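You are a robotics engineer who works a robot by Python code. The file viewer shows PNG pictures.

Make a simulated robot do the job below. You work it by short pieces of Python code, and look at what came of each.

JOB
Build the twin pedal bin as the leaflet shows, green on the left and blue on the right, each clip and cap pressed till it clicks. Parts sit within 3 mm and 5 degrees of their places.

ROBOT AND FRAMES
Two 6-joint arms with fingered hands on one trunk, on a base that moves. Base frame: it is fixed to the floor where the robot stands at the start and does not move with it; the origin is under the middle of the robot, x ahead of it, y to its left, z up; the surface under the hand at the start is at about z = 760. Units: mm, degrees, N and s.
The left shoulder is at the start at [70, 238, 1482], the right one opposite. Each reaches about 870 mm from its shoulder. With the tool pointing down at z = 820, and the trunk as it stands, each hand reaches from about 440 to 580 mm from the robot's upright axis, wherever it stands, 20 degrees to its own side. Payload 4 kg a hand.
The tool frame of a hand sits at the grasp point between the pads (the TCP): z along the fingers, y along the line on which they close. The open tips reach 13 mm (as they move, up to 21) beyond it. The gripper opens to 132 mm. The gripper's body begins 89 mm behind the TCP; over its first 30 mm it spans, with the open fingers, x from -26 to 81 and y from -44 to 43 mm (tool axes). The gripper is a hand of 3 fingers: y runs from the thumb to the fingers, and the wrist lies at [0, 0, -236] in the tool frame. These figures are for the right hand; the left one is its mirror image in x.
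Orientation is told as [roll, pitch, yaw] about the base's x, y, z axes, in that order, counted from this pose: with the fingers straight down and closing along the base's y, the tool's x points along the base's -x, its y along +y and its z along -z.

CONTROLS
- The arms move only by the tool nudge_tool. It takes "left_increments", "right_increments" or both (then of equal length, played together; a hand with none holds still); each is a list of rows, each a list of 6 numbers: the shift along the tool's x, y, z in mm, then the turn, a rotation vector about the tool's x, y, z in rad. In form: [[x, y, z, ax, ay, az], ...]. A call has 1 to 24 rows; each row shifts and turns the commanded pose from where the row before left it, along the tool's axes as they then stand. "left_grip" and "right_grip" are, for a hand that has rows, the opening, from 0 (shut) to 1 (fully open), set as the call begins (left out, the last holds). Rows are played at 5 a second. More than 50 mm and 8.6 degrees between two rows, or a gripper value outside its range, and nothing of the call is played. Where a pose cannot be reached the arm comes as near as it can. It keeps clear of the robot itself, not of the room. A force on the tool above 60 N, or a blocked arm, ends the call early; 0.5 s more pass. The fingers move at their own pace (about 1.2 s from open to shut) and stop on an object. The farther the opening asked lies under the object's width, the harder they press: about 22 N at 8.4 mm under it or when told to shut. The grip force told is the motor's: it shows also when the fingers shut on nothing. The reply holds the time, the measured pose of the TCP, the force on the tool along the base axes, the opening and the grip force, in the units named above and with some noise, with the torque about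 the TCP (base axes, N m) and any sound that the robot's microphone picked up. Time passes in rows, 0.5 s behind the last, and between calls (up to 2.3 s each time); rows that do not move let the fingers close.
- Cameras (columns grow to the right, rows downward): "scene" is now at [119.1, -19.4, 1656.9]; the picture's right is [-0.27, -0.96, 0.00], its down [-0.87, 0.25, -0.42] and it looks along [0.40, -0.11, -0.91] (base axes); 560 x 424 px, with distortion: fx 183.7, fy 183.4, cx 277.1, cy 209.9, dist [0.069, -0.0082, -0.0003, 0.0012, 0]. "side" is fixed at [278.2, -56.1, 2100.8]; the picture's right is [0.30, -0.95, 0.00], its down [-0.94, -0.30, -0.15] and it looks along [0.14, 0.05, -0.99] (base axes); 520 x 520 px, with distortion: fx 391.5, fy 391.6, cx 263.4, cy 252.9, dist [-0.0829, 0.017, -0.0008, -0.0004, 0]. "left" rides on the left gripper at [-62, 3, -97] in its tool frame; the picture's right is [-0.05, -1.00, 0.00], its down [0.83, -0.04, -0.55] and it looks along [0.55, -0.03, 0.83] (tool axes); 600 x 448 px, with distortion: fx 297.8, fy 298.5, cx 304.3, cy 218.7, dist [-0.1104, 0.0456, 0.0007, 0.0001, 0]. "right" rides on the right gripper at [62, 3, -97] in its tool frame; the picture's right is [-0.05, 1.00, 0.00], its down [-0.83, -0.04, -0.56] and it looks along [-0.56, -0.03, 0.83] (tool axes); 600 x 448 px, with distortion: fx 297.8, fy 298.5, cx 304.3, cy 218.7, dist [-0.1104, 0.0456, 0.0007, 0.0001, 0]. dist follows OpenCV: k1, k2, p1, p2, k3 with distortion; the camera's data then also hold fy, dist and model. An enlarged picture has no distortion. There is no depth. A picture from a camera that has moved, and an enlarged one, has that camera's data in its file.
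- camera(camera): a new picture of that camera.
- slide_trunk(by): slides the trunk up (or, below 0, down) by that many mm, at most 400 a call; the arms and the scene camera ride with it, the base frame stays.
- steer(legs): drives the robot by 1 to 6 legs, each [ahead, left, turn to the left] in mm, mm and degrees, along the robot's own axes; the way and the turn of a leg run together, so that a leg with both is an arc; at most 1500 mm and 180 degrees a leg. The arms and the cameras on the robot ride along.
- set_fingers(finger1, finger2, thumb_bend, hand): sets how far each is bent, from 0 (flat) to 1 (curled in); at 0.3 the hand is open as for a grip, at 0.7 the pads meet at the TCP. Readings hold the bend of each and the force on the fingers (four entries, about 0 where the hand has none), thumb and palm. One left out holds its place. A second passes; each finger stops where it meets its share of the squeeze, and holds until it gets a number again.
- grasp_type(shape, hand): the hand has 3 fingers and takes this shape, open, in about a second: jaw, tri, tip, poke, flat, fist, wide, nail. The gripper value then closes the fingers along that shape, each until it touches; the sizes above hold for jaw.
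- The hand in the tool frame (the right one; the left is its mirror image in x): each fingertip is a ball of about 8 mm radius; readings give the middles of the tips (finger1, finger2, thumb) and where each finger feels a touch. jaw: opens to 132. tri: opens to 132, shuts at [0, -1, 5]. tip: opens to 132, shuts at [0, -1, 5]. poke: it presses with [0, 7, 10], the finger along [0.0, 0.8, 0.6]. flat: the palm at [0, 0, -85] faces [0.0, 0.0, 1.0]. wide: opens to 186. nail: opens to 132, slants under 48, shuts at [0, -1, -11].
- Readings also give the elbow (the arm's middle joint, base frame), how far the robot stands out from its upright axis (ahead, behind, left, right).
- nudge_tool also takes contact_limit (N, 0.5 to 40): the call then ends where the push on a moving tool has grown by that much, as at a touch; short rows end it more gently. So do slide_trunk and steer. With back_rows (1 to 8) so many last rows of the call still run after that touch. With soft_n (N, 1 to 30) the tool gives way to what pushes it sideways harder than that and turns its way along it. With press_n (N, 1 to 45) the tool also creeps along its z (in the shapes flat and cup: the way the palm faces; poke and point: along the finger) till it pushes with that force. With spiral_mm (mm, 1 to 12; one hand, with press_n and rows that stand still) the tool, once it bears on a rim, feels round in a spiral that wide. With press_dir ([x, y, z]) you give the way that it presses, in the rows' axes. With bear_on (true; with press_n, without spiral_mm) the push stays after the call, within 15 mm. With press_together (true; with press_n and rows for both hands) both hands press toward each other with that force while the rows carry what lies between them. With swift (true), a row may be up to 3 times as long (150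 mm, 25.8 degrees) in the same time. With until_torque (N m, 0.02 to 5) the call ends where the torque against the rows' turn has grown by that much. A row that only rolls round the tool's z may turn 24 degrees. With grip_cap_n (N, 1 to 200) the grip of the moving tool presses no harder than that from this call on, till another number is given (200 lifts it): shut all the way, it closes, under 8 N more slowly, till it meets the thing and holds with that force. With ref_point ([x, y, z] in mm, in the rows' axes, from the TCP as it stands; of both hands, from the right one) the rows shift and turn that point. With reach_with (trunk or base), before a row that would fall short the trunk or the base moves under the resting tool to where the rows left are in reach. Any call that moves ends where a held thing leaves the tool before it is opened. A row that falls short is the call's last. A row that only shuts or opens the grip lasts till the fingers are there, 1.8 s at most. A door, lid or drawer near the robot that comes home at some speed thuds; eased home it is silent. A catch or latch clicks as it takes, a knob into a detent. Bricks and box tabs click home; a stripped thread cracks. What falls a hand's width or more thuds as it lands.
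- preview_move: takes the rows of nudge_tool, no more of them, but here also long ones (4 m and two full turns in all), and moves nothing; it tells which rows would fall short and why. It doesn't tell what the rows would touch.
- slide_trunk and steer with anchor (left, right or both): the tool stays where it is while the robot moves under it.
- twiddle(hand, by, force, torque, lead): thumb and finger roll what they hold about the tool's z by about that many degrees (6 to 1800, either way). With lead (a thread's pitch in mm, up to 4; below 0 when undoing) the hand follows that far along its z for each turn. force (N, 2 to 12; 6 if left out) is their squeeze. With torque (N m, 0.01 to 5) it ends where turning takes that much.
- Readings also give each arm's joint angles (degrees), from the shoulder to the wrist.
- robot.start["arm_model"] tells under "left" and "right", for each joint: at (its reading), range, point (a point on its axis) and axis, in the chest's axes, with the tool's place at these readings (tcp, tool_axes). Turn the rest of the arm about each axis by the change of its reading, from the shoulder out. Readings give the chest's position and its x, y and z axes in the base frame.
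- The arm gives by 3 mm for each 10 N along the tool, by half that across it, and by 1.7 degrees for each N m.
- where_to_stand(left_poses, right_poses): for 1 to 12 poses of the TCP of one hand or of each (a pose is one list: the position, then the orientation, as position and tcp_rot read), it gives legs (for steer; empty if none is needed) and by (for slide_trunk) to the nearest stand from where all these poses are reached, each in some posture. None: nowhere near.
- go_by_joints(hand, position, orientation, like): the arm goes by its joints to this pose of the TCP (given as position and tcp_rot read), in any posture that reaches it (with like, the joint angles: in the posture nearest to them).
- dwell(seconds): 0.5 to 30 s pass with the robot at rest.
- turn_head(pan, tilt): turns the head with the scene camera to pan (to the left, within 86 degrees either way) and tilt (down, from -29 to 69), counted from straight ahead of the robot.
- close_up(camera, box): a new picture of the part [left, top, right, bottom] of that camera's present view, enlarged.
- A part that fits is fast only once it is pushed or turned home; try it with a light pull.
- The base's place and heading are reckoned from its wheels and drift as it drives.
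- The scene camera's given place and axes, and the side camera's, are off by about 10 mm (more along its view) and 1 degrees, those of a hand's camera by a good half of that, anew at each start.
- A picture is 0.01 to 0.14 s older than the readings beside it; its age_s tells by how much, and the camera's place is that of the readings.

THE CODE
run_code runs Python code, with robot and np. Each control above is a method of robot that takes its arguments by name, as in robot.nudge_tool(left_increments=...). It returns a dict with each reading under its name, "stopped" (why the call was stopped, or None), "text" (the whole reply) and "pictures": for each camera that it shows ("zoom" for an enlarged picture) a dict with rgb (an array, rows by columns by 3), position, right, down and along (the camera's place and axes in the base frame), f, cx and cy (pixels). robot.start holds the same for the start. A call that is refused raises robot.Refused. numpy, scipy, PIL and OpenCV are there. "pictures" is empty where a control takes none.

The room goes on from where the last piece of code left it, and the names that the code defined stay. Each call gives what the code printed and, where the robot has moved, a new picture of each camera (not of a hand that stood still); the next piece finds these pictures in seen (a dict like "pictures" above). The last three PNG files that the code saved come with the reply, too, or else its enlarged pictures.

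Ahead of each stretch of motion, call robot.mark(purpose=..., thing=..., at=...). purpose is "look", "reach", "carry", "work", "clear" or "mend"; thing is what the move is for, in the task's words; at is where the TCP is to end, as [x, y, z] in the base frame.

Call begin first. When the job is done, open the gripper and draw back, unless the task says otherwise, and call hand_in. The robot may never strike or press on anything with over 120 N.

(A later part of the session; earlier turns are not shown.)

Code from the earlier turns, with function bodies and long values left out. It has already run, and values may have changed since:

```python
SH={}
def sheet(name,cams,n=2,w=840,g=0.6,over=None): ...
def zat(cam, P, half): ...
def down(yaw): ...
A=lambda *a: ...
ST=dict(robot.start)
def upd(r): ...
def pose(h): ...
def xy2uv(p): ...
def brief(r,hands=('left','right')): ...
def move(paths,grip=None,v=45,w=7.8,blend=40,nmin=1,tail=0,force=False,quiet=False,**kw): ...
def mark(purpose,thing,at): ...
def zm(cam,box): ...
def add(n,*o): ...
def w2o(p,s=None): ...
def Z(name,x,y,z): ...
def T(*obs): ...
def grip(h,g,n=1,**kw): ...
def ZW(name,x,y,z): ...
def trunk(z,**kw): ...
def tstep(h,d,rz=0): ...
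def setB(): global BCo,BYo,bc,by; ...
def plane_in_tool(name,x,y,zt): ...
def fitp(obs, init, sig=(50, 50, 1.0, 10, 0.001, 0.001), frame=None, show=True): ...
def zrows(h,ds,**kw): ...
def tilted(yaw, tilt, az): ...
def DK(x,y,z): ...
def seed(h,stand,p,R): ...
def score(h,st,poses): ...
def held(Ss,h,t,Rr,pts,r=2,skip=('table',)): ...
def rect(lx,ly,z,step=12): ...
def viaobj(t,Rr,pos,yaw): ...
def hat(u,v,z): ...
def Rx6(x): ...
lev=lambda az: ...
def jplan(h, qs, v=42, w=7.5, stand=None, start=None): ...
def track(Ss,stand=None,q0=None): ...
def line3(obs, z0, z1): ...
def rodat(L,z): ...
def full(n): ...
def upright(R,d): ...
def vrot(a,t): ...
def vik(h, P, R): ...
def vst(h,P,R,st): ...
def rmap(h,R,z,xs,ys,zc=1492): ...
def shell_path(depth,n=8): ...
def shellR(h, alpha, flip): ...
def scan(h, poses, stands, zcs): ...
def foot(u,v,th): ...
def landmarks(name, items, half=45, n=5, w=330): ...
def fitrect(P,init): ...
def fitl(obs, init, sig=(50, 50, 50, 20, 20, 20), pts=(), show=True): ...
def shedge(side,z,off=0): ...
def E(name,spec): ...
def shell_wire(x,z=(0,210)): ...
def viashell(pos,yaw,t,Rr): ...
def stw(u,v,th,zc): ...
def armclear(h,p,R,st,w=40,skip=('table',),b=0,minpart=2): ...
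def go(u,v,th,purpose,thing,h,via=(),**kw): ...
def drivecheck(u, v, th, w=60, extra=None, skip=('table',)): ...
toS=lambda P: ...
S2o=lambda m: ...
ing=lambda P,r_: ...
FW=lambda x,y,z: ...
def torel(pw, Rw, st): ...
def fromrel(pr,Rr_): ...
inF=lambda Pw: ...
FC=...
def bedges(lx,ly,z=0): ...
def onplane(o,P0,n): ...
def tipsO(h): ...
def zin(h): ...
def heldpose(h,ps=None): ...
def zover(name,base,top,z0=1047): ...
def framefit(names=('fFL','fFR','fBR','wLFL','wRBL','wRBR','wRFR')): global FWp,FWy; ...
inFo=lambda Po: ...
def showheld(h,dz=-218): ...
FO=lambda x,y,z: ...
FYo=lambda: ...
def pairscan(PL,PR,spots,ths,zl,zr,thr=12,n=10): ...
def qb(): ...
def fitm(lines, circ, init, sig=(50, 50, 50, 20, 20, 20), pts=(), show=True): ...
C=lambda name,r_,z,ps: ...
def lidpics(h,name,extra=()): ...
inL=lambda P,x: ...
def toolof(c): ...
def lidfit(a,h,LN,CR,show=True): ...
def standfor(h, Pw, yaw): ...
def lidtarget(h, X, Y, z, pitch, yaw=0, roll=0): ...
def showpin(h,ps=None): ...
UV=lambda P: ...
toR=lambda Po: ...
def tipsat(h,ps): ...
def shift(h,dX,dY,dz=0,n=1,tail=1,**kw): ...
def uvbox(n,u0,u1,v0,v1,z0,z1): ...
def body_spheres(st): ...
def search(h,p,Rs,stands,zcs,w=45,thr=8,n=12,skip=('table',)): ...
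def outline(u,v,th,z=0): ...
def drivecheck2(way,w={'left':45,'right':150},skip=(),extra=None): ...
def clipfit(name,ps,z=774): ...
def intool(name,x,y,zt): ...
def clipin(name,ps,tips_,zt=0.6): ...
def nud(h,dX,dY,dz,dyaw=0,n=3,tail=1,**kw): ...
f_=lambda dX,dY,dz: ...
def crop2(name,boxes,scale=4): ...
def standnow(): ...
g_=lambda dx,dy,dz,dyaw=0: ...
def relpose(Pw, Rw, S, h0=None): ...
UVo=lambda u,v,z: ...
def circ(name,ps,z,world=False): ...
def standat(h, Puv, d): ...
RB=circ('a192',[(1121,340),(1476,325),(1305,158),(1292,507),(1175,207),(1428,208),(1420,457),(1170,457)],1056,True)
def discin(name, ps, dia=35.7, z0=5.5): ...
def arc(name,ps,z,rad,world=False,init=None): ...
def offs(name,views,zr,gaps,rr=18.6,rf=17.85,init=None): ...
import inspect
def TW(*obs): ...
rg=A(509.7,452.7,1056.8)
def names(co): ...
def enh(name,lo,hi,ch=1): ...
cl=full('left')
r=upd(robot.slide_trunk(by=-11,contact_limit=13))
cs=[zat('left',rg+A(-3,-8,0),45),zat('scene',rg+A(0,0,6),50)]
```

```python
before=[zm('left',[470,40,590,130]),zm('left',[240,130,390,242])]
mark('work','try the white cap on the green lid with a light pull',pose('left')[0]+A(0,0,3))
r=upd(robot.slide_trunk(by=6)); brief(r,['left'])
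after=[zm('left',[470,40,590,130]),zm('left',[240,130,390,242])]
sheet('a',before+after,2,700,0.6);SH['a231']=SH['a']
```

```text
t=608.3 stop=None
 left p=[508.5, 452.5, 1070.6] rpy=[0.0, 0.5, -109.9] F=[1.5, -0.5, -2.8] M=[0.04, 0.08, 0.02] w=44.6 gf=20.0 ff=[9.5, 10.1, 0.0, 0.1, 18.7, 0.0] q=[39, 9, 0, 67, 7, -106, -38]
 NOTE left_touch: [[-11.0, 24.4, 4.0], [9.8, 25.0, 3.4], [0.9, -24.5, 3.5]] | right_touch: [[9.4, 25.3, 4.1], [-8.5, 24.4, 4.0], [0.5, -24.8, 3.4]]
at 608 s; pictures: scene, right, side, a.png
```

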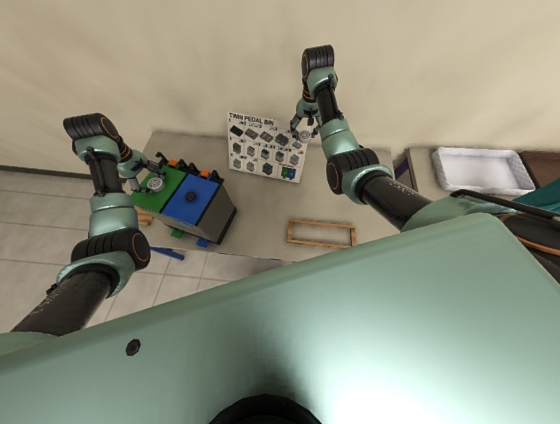

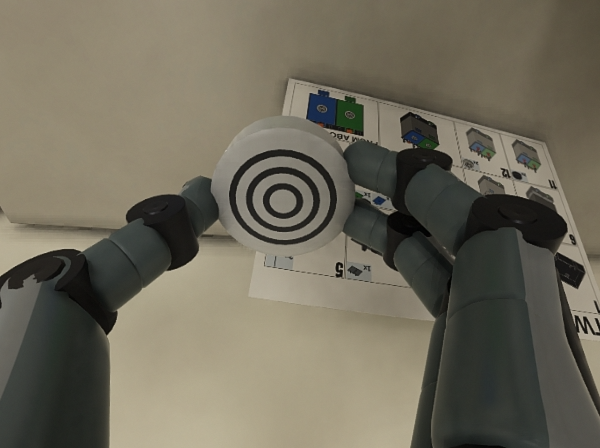

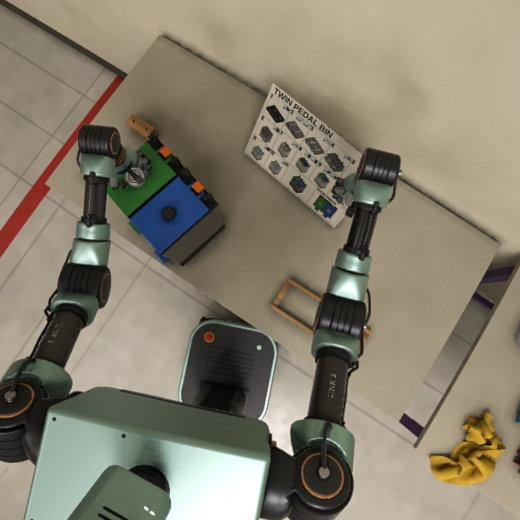

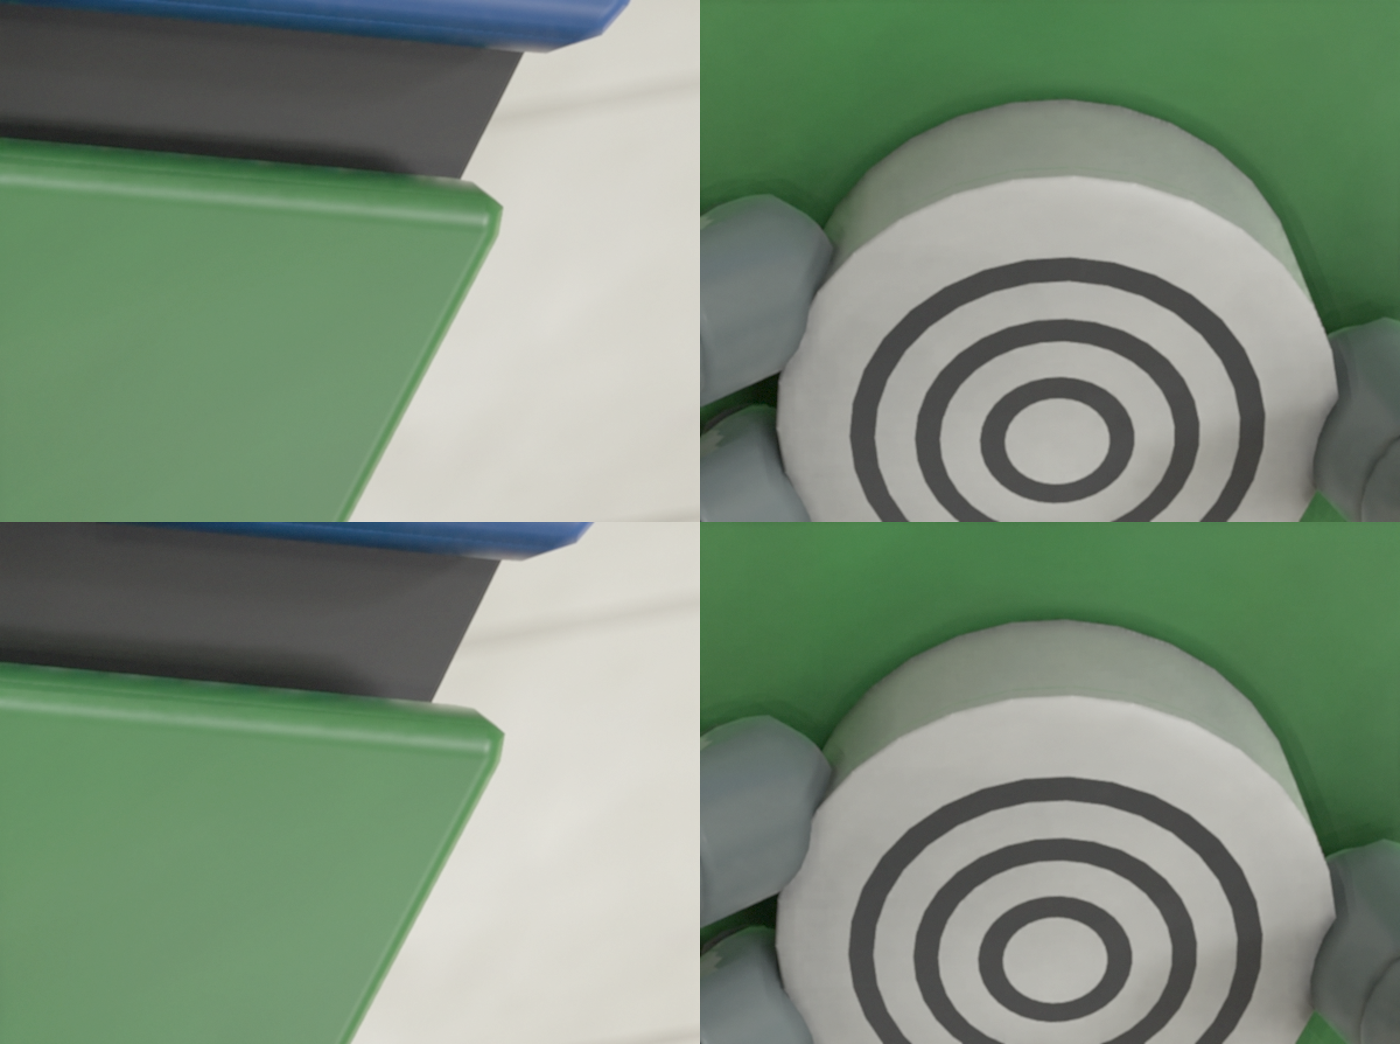

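```python
r=upd(robot.slide_trunk(by=-3.5)); brief(r,['left'])
c_b=zm('left',[470,40,590,130])
mark('clear','white cap on the green lid',pose('left')[0])
r=grip('left',64/186,2)
cs=[c_b,zm('left',[470,40,590,130]),zat('left',rg+A(0,0,8),45),zat('scene',rg+A(0,0,6),50)]
sheet('a',cs,2,700,0.6);SH['a232']=SH['a']
```

```text
t=609.0 stop=None
 left p=[509.2, 452.9, 1068.9] rpy=[0.2, 0.6, -109.8] F=[-0.9, 0.5, -1.4] M=[0.02, 0.01, -0.02] w=44.6 gf=19.4 ff=[9.2, 9.5, 0.0, 0.0, 19.3, 0.1] q=[39, 9, 0, 67, 7, -106, -38]
 NOTE left_touch: [[-9.7, 23.5, 3.4], [10.2, 25.5, 4.5], [1.3, -25.2, 4.0]] | right_touch: [[9.5, 25.5, 3.8], [-9.3, 24.8, 3.8], [-0.8, -25.2, 2.7]]
t=610.5 stop=None
 left p=[508.0, 451.7, 1069.9] rpy=[0.2, 0.6, -109.8] F=[0.4, 0.7, 0.8] M=[-0.02, 0.0, -0.03] w=63.5 gf=0.1 ff=[0.1, 0.0, 0.0, 0.0, 0.0, 0.0] q=[39, 9, 0, 67, 7, -106, -38]
 NOTE left_mean force: [-0.11, 0.04, -0.17] | right_mean force: [0.14, -0.03, 0.08] | right_touch: [[9.6, 24.2, 4.2], [-8.5, 25.2, 4.6], [0.1, -25.5, 3.2]] | left joints allow a turn about the tool's z of: [130.0, -210.0]
  tips [[-11.6, 40.5, 6.1], [11.6, 40.2, 6.0], [-0.2, -41.2, 4.0]] bend [0.51, 0.51, 0.51]
at 610 s; pictures: scene, right, left, side, a.png
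```

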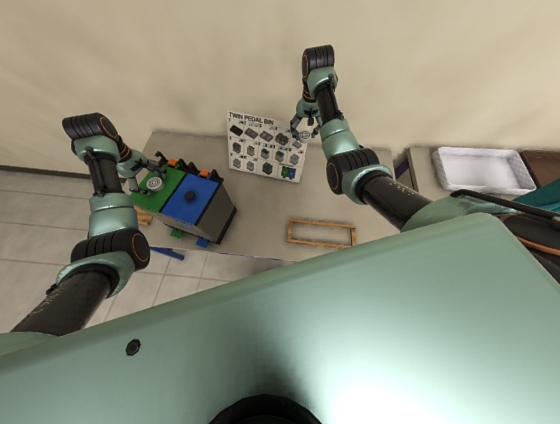

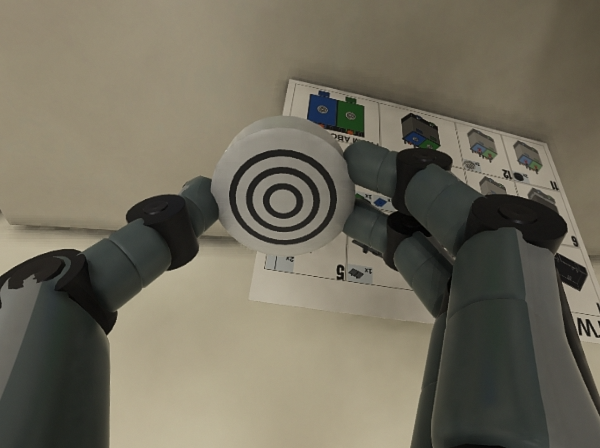

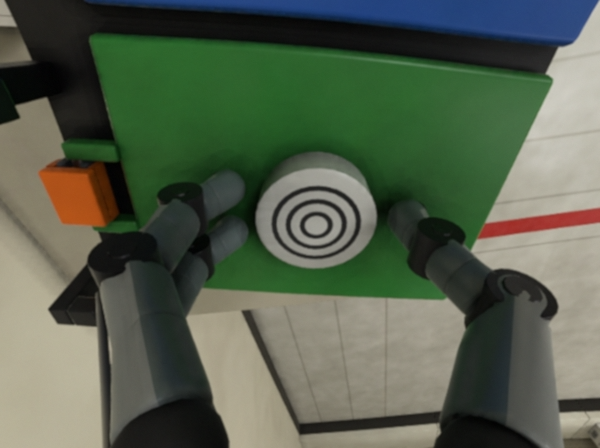

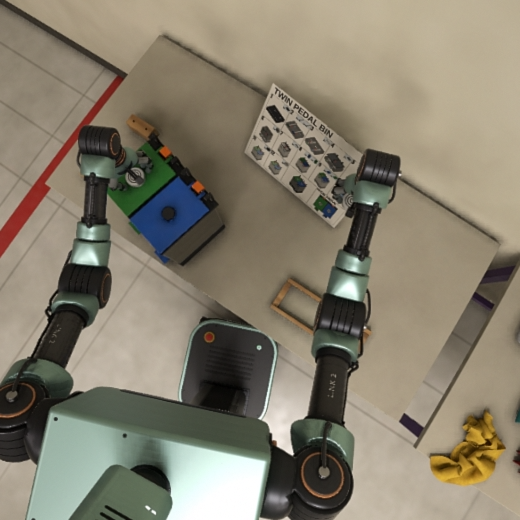

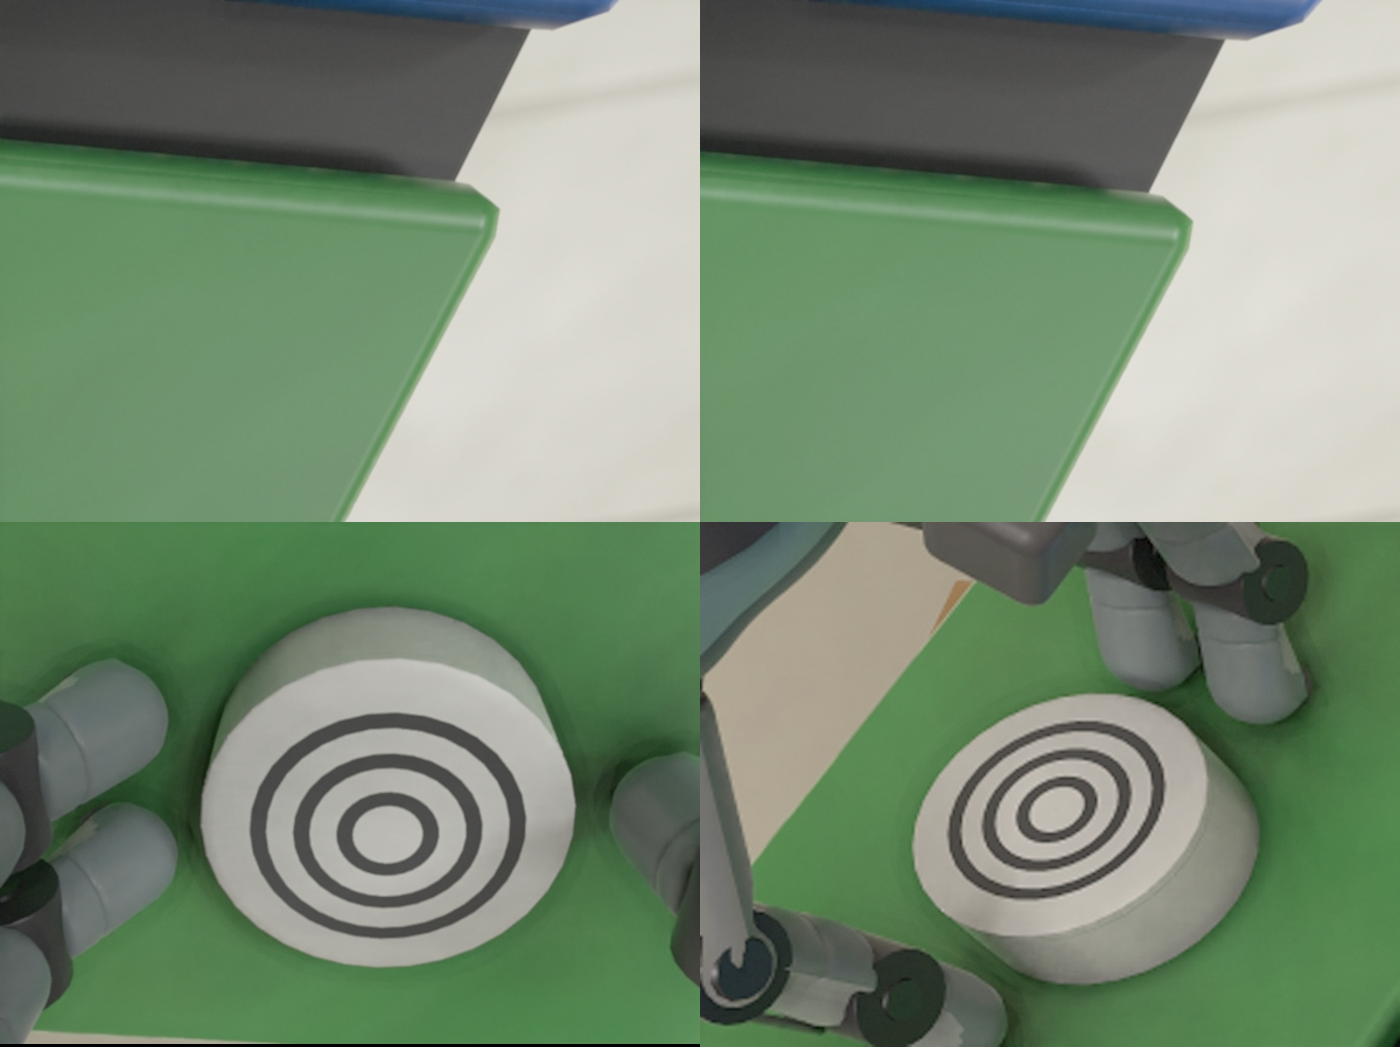

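```python
cs=[zm('left',[30,110,150,200]),zm('left',[30,175,150,265]),zm('left',[60,0,180,90]),zm('left',[470,20,590,110]),zm('side',[140,135,190,185]),zm('side',[165,160,215,210])]
sheet('a',cs,3,560,0.55);SH['a233']=SH['a']
print(FC)
```

```text
{'fFL': (-99, 139.4), 'fFR': (-99, -139.4), 'fBR': (111.2, -139.4), 'wLFL': (-87.6, 128), 'wLBL': (55.5, 128), 'wRBL': (55.5, -8), 'wRBR': (55.5, -128), 'wRFR': (-87.6, -128)}
at 610 s; pictures: a.png
```

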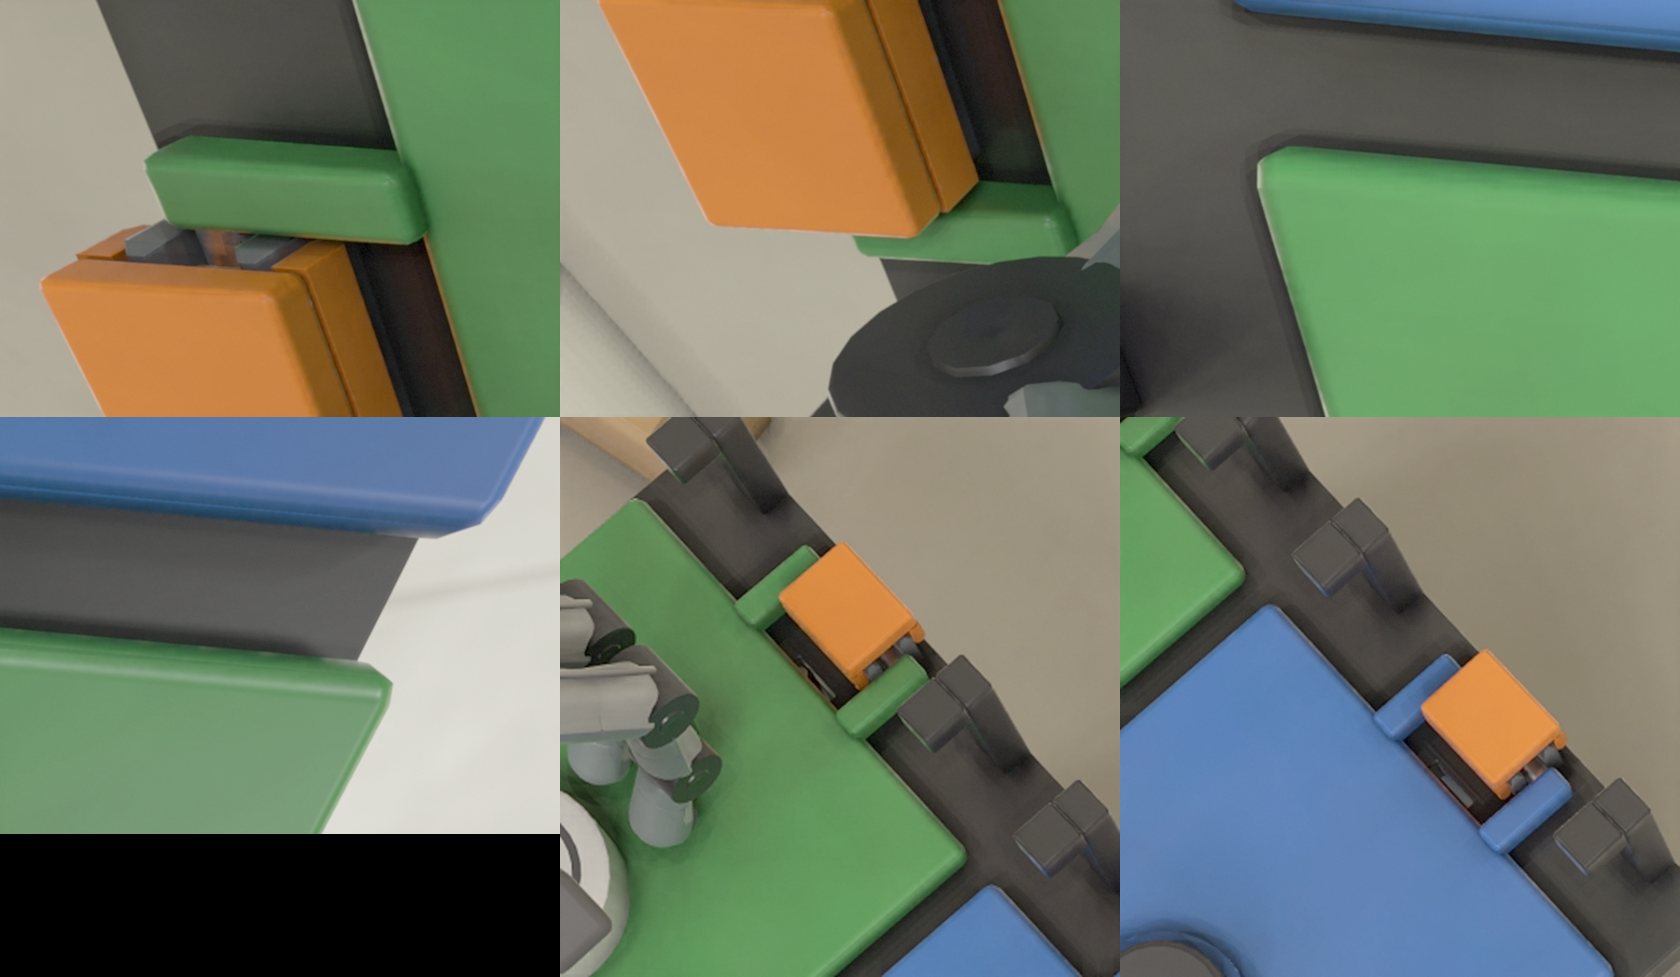

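```python
for nm,px,z in [('g front low',(360,662),1046.5),('g mid low',(0,630),1046.5),('g back low',(1292,147),1046.5),('g back2 low',(1679,178),1046.5),('b front low',(435,537),1046.5),('b mid low',(0,499),1046.5),('b back low',(1250,12),1046.5),('b back2 low',(1679,50),1046.5),('g front top',(375,697),1052),('g back top',(1268,190),1052),('frame front',(390,598),1044)]:
    print(nm,np.round(inFo(Z('a233',*px,z)),1))
cs=[zm('side',[92,165,132,205]),zm('side',[112,200,152,240]),zm('side',[150,235,190,275]),zm('side',[128,125,168,165]),zm('side',[158,160,198,200]),zm('side',[190,190,230,230])]
sheet('a',cs,3,560,0.55);SH['a234']=SH['a']
```

```text
g front low [ -98.2    8.5 1046.5]
g mid low [ -63.8    8.4 1046.5]
g back low [  83.     7.4 1046.5]
g back2 low [  49.8    7.2 1046.5]
b front low [ -99.2   -1.5 1046.5]
b mid low [ -59.8   -1.4 1046.5]
b back low [  83.2   -2.  1046.5]
b back2 low [  48.2   -2.  1046.5]
g front top [ -96.8   10.8 1052. ]
g back top [  82.7   10.3 1052. ]
frame front [ -99.9    3.4 1044. ]
at 610 s; pictures: a.png
```

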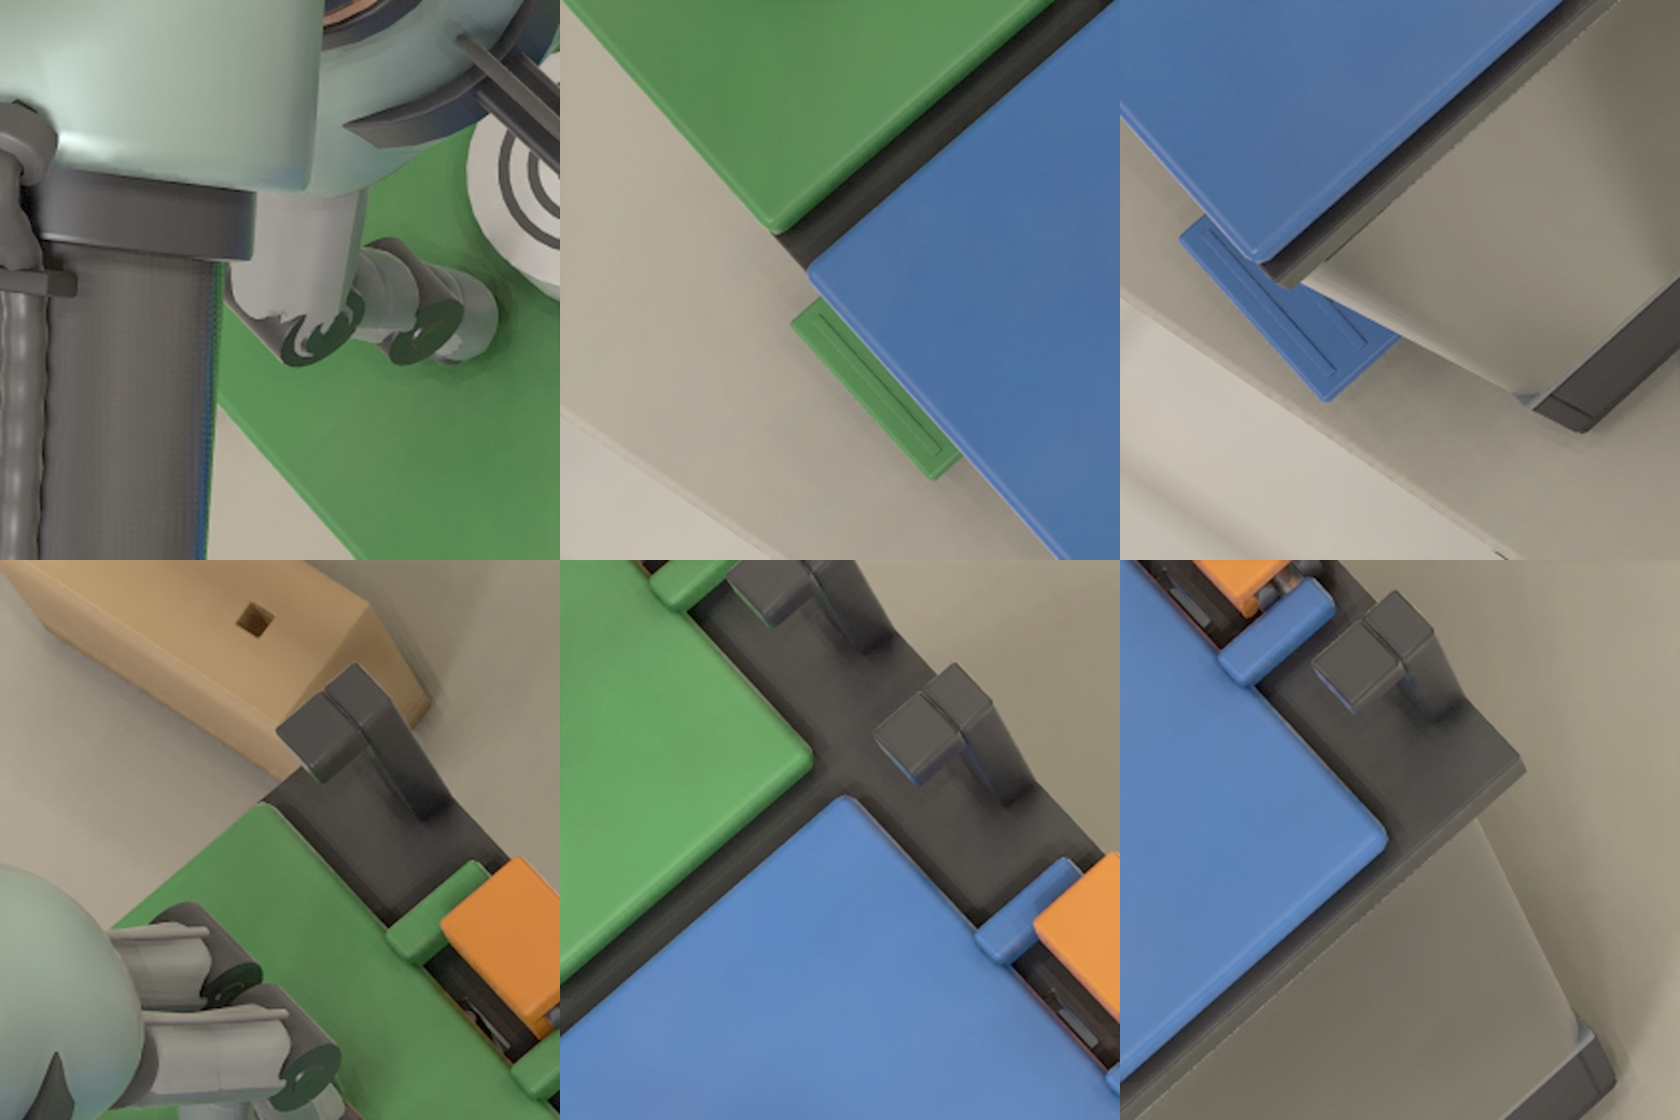

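```python
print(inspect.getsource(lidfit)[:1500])
for nm,px,z in [('g FI top',(772,222),1052),('b FI top',(815,270),1052),('b FO top',(1256,250),1052),('frame FR',(1279,279),1044),('g BO top',(264,806),1052),('g BI top',(808,757),1052),('b BI top',(846,800),1052),('b BO top',(1382,833),1052),('frame BR',(1520,756),1044),('frame Lside',(285,785),1044),
  ('g armO',(390,936),1056),('g armO2',(412,957),1056),('post0',(356,664),1094),('post2',(956,664),1094),('post3',(1395,592),1094)]:
    print(nm,np.round(inF(ZW('a234',*px,z)),1))
```

```text
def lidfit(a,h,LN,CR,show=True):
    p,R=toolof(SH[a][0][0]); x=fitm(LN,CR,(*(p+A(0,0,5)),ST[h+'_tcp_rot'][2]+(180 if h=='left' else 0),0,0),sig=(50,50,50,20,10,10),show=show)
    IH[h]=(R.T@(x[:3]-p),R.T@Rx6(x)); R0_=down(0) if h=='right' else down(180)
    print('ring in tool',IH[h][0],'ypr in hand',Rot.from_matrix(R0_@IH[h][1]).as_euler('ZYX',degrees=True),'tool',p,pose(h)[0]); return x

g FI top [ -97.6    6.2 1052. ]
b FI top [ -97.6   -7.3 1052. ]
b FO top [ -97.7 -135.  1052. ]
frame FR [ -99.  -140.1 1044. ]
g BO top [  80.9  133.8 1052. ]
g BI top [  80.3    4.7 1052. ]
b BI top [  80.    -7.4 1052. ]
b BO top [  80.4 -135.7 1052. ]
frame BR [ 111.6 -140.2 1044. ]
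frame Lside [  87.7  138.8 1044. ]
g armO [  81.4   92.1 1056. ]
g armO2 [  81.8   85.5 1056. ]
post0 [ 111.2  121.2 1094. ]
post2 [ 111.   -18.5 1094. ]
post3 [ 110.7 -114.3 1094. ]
at 610 s; pictures: none, as the robot has not moved
```

```python
p,R=pose('left'); print(ST['chest position'],pose('right')[0])
mark('clear','white cap on the green lid',A(p[0],p[1],1128))
dzt=1493.5-ST['chest position'][2]
r=move({'left':[(A(p[0],p[1],1129-dzt),down(-109.9))]},v=20)
trunk(1494)
print(pose('left')[0],pose('right')[0])
S=standat('right',xy2uv(RB),46); print(S)
drivecheck2([S],w={'left':66,'right':60})
```

```text
[1.5, -2.5, 1473.2] [ 689.5 -113.4 1113.9]
t=611.5 stop=None
 left p=[508.1, 451.6, 1107.7] rpy=[0.5, -0.1, -109.9] F=[0.2, 0.6, 0.5] M=[-0.03, 0.02, -0.02] w=63.6 gf=0.0 ff=[0.0, 0.0, 0.0, 0.0, 0.1, 0.0] q=[41, 10, 0, 71, 8, -112, -38]
 NOTE right_touch: [[9.6, 25.5, 4.0], [-8.8, 24.9, 3.3], [0.7, -24.5, 2.6]] | left joints allow a turn about the tool's z of: [130.0, -210.0]
chest [2.0, -3.2, 1494.6] None
[ 508.2  450.5 1130.5] [ 691.2 -114.3 1134.6]
(-140.335137216463, -114.02042786823165, 69.55041753002388)
drive clearance [(('right', 'post3'), (27, 0, 0, 0.68)), (('left', 'bin'), (61, 0, 0, 0.0)), (('right', 'post2'), (61, 0, 0, 0.79)), (('left', 'post0'), (63, 0, 0, 0.0)), (('left', 'post1'), (65, 0, 0, 0.0)), (('right', 'bin'), (65, 0, 0, 0.68)), (('right', 'leaf'), (170, 0, 0, 0.0))]
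at 612 s; pictures: scene, right, left, side
```

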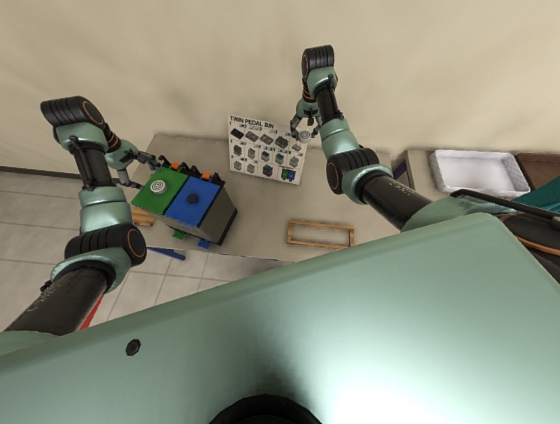

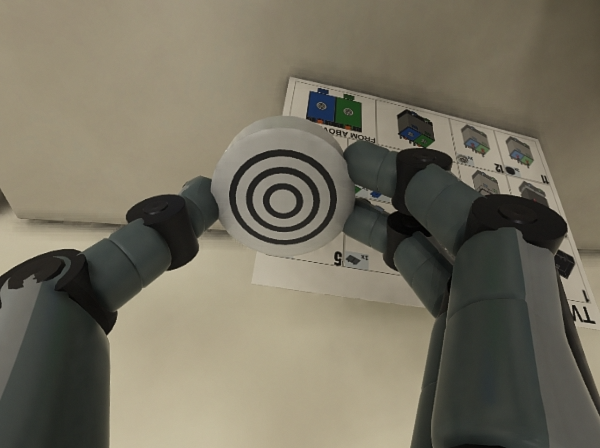

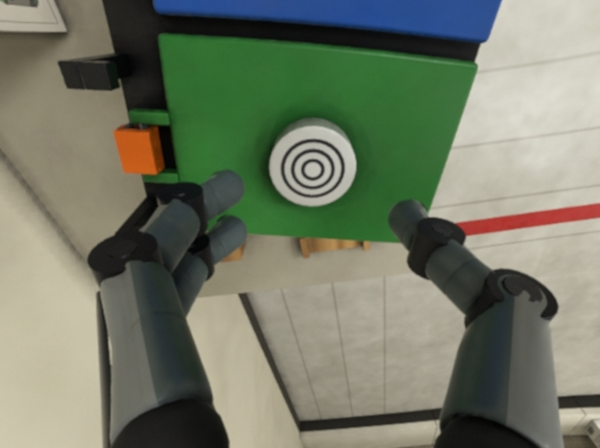

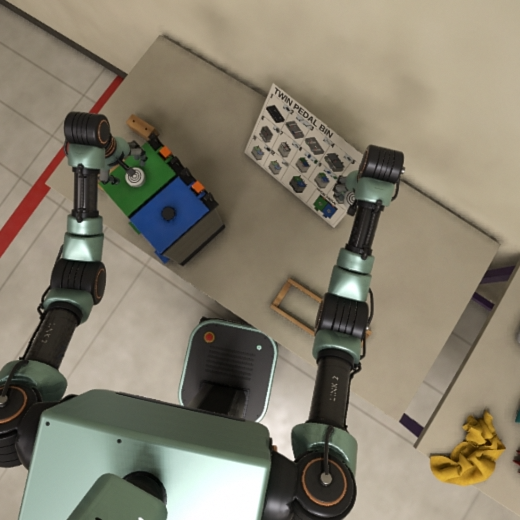

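```python
r=go(*S,'carry','second white cap to the blue lid','right')
landmarks('a235',[('scene','fFL'),('scene','fFR'),('scene','fBR'),('scene','leafTL'),('scene','leafTR'),('scene','leafBR'),('scene','leafb'),('scene','leafg'),('right','fFL'),('right','fFR'),('right','fBR')],n=4,w=400)
```

```text
legs [[-144.5, -24.8, 46.7]] -> [-96.6, -106.0, 60.5]
t=615.5 stop=None
 left p=[-67.4, 575.0, 1129.5] rpy=[0.2, -0.2, -64.2] F=[0.9, -0.9, 1.4] M=[0.01, 0.0, 0.0] w=63.6 gf=0.1 ff=[0.0, 0.0, 0.0, 0.0, 0.0, 0.0] q=[41, 10, 0, 71, 8, -112, -38]
 right p=[464.4, 312.7, 1134.6] rpy=[0.0, 0.0, 45.2] F=[0.9, 0.6, 0.1] M=[0.02, 0.0, -0.01] w=44.5 gf=20.1 ff=[9.2, 9.8, 0.0, 0.0, 18.5, 0.1] q=[49, 5, 0, 59, 3, -108, -78]
 NOTE right_touch: [[8.6, 24.6, 3.6], [-9.0, 25.6, 4.5], [-0.1, -24.1, 2.9]]
stand uv [-139.6 -107.9] 68.63627100584885
out of view right fFR
at 616 s; pictures: scene, right, left, side, a.png
```

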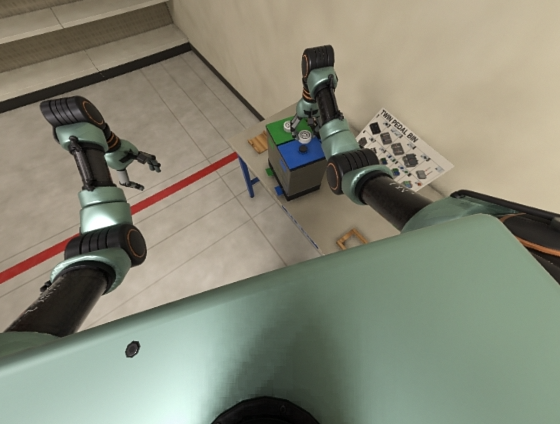

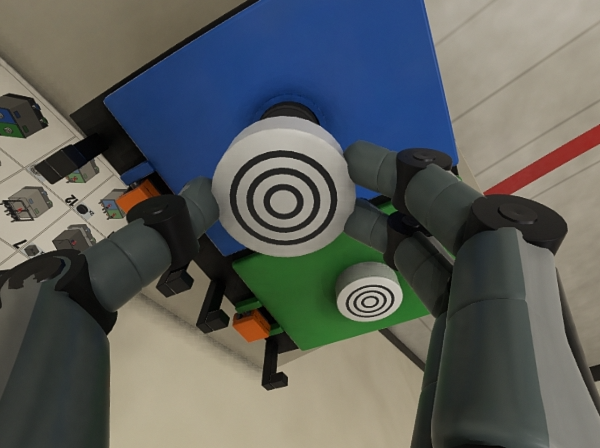

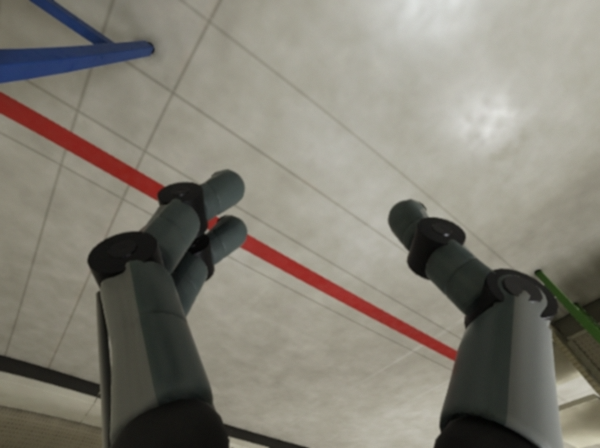

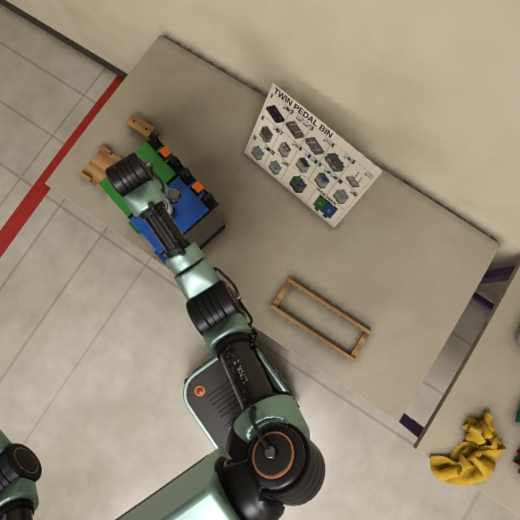

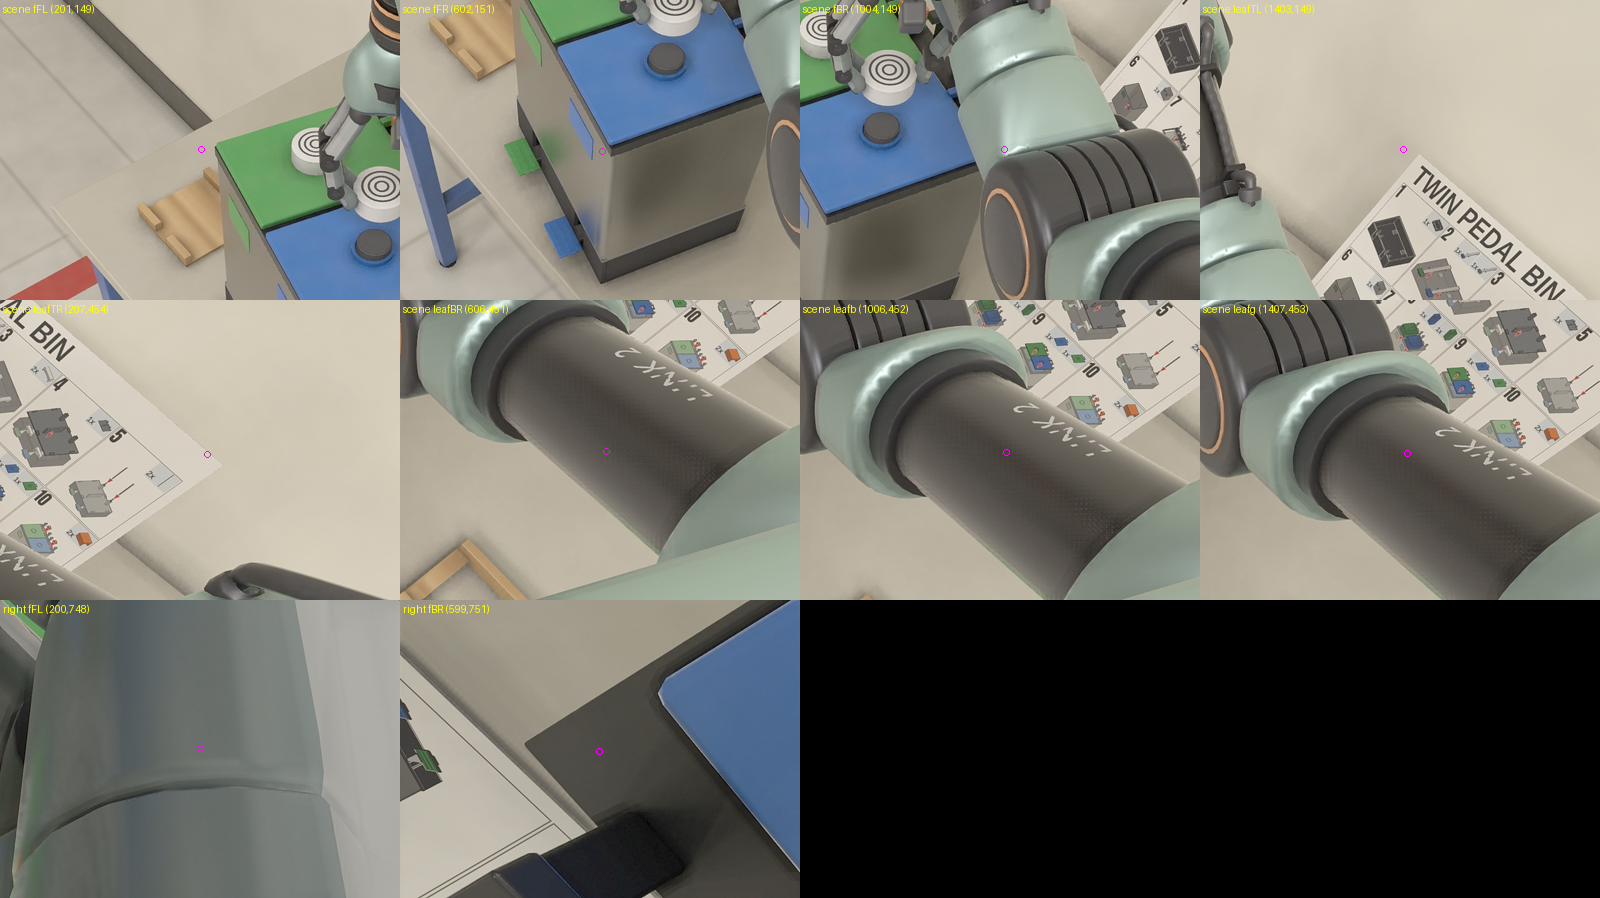

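```python
add('fFL',('a235',215,149)); add('fFR',('a235',610,151)); add('fBR',('a235',526,745)); add('leafTL',('a235',1420,155)); add('leafTR',('a235',223,465))
qb(); framefit(); print(standnow())
ro=w2o(np.r_[RB[:2],1056.5]); print(ro,pose('right')[0])
cs=[zat('right',ro+A(0,0,0),50),zat('scene',ro+A(0,0,38),60),zm('right',[200,110,370,265])]
sheet('a',cs,2,840,0.6);SH['a236']=SH['a']
```

```text
stand 25 [-66.5  34.6  -6.3] rms 0.93 pose noise max [0.4 0.6 0.9 0.1 0.1 0.1]
 outlier ('leafBR', ('a142', 139, 516)) [1.8 3.4]
 outlier ('fFL', ('a142', 168, 199)) [-5.1  1.7]
 outlier ('fBR', ('a193', 1022, 146)) [-1.4 -3.2]
 outlier ('fBR', ('a221', 1027, 154)) [-1.7 -7.2]
frame [ 482.   339.3 1043.7] -28.808449023612898 res [-0.1 -0.6  0.   0.1 -0.   0.7  0.5 -0.  -0.8  0.2 -0.2  0.1  0.6 -0.5] z [1042.9 1043.1 1043.7 1044.2 1043.9 1043.9 1044.4]
(np.float64(-137.6965294410566), np.float64(-112.87779311653654), np.float64(69.92843116821268))
[ 464.4  311.6 1056.5] [ 464.4  312.7 1134.6]
at 616 s; pictures: a.png
```

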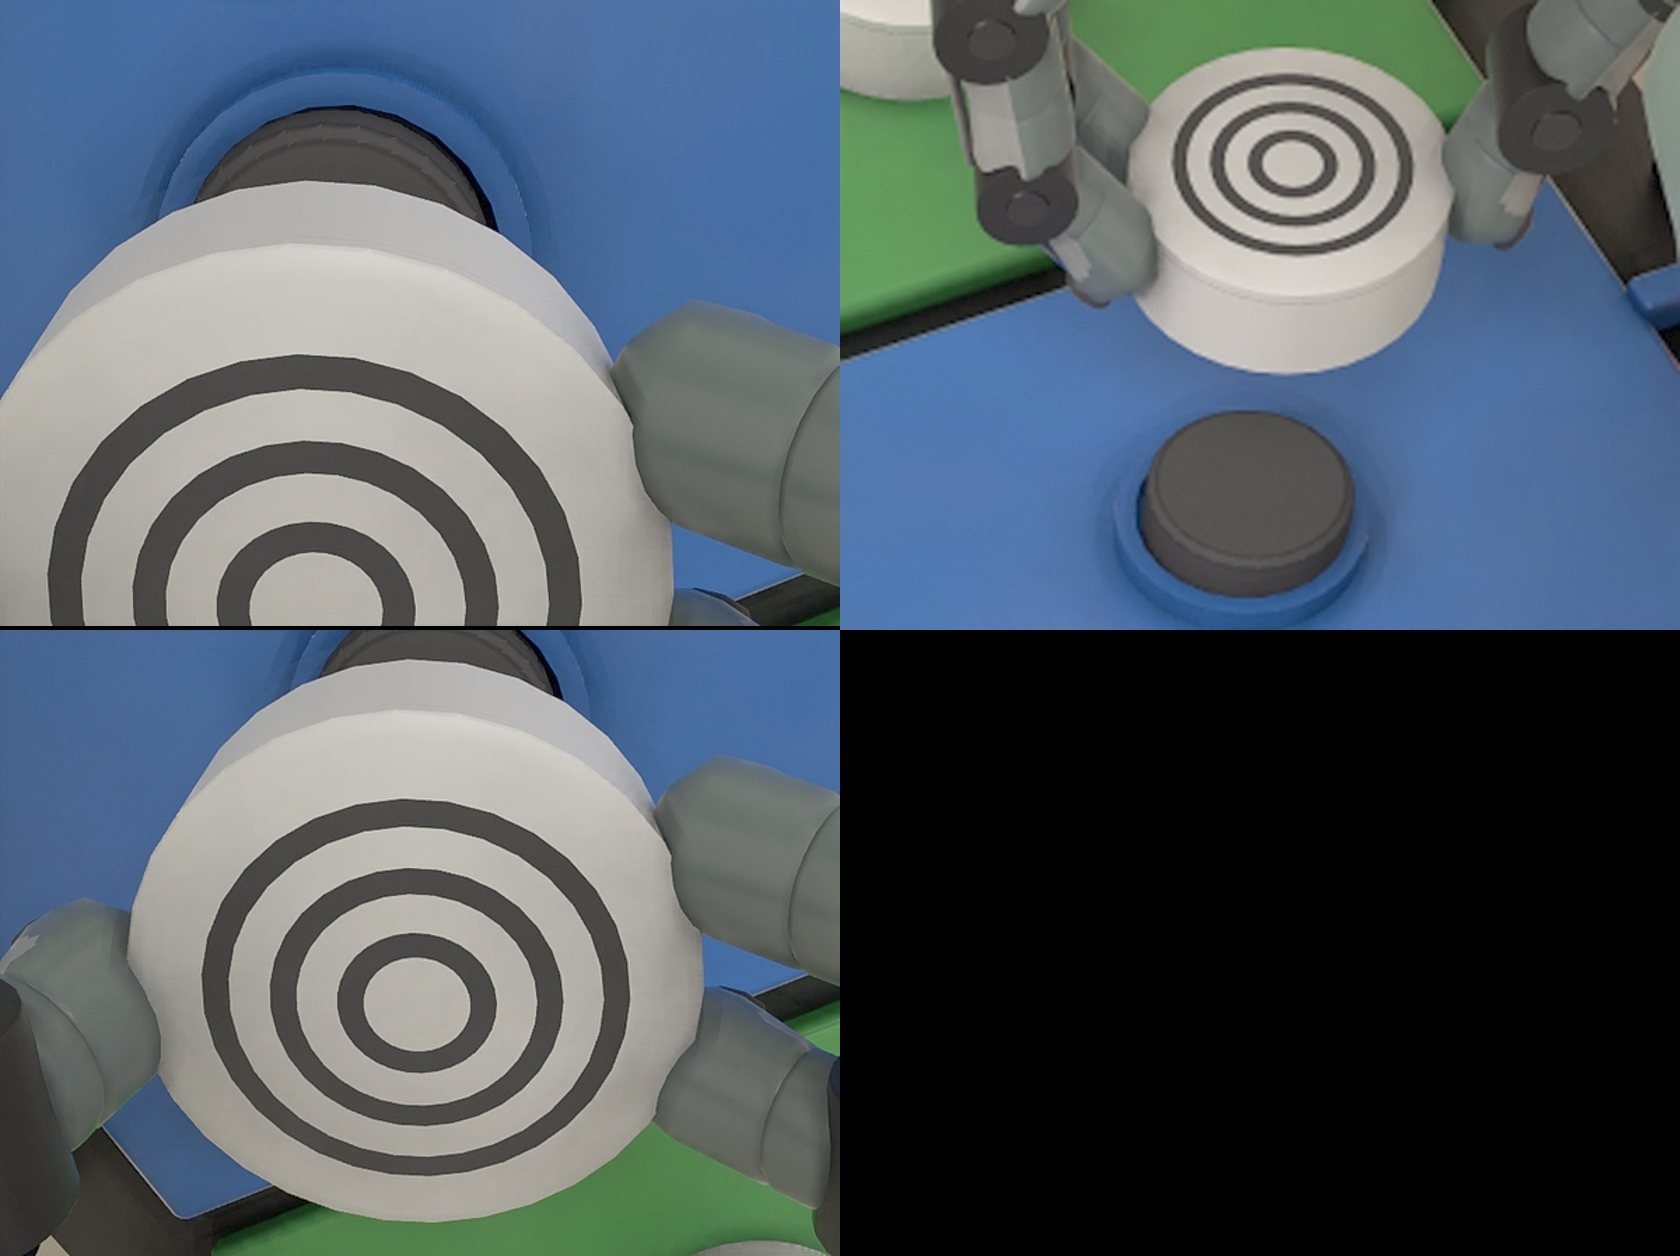

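```python
p,R=pose('right')
ro_r=[(163,215),(183,160),(222,112),(280,80),(345,69),(420,83),(480,128),(517,190),(532,250)]; ri_r=[(197,203),(225,150),(280,115),(345,105),(410,122),(465,162),(497,225)]
ri_s=[(1138,520),(1160,565),(1200,588),(1245,597),(1295,587),(1335,557)]; ro_s=[(1115,525),(1135,570),(1185,602),(1245,613),(1305,600),(1350,568),(1367,535)]
cb_r=[(28,358),(72,290),(135,232),(215,195),(305,180),(400,187),(480,222),(545,272),(595,335)]; cb_s=[(1135,298),(1170,337),(1220,363),(1285,373),(1350,363),(1405,332),(1437,280)]
for zr in (1055.5,1057,1058.5):
    print(zr,'R',arc('a236',ro_r,zr,22.2,False,ro),arc('a236',ri_r,zr,18.6,False,ro),'S',arc('a236',ro_s,zr,22.2,False,ro),arc('a236',ri_s,zr,18.6,False,ro))
circ('a236',ro_r,1057);circ('a236',ri_r,1057)
for g in (16,17,18): print(g,'R',arc('a236',cb_r,p[2]-g,26,False,ro),'S',arc('a236',cb_s,p[2]-g,26,False,ro))
print(T(('a236',417,1004),('a236',1292,163)),Z('a236',417,1004,p[2]+0.8),Z('a236',1292,163,p[2]+0.8),p)
circ('a236',[(203,975),(230,885),(310,820),(410,799),(520,824),(600,895),(629,985),(600,1090),(520,1155),(425,1175),(320,1150),(235,1075)],p[2]+0.8)
circ('a213',[(222,260),(245,190),(300,145),(357,134),(425,150),(480,200),(501,275),(480,340),(430,380),(370,393),(300,375),(245,328)],777.5)
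```

```text
1055.5 R (array([464.3, 311.2]), np.float64(0.32478128772875436)) (array([464.4, 311. ]), np.float64(0.2972564845618777)) S (array([465.6, 312.2]), np.float64(0.38863884956956696)) (array([466., 312.]), np.float64(0.2849944201351491))
1057 R (array([464.1, 311.1]), np.float64(0.3857747304591861)) (array([464.2, 310.9]), np.float64(0.27178564667180183)) S (array([464.5, 311.4]), np.float64(0.3743078023956308)) (array([464.9, 311.2]), np.float64(0.31195250296604726))
1058.5 R (array([463.9, 311. ]), np.float64(0.5185939118459615)) (array([464. , 310.7]), np.float64(0.34142078307171175)) S (array([463.4, 310.7]), np.float64(0.36018515874471646)) (array([463.8, 310.4]), np.float64(0.3387418065772998))
circle [463.5 310.6] dia 43.3 res [ 0.   0.   0.  -0.1 -0.1  0.2  0.  -0.2  0.1]
circle [464.1 310.8] dia 37.0 res [-0.2  0.3  0.1 -0.1 -0.2  0.1  0. ]
16 R (array([463.6, 311.5]), np.float64(0.35089784178336103)) S (array([462.6, 310.7]), np.float64(0.21675273336957446))
17 R (array([463.8, 311.6]), np.float64(0.3172337371696834)) S (array([463.4, 311.2]), np.float64(0.1899403213125268))
18 R (array([464.1, 311.6]), np.float64(0.28330744592718204)) S (array([464.2, 311.8]), np.float64(0.1630110106927738))
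(array([ 463.3,  311.4, 1136. ]), [0.006660372802096942, 0.006660372802369901]) [ 463.6  311.6 1135.4] [ 463.8  311.8 1135.4] [ 464.4  312.7 1134.6]
circle [463.6 311.8] dia 38.7 res [-0.1  0.1  0.1  0.   0.1 -0.1 -0.3 -0.   0.2  0.2  0.  -0.3]
circle [ 537.  -565.6] dia 38.7 res [ 0.1 -0.2 -0.   0.   0.2 -0.  -0.2  0.   0.   0.1 -0.1  0.1]
at 616 s; pictures: none, as the robot has not moved
```

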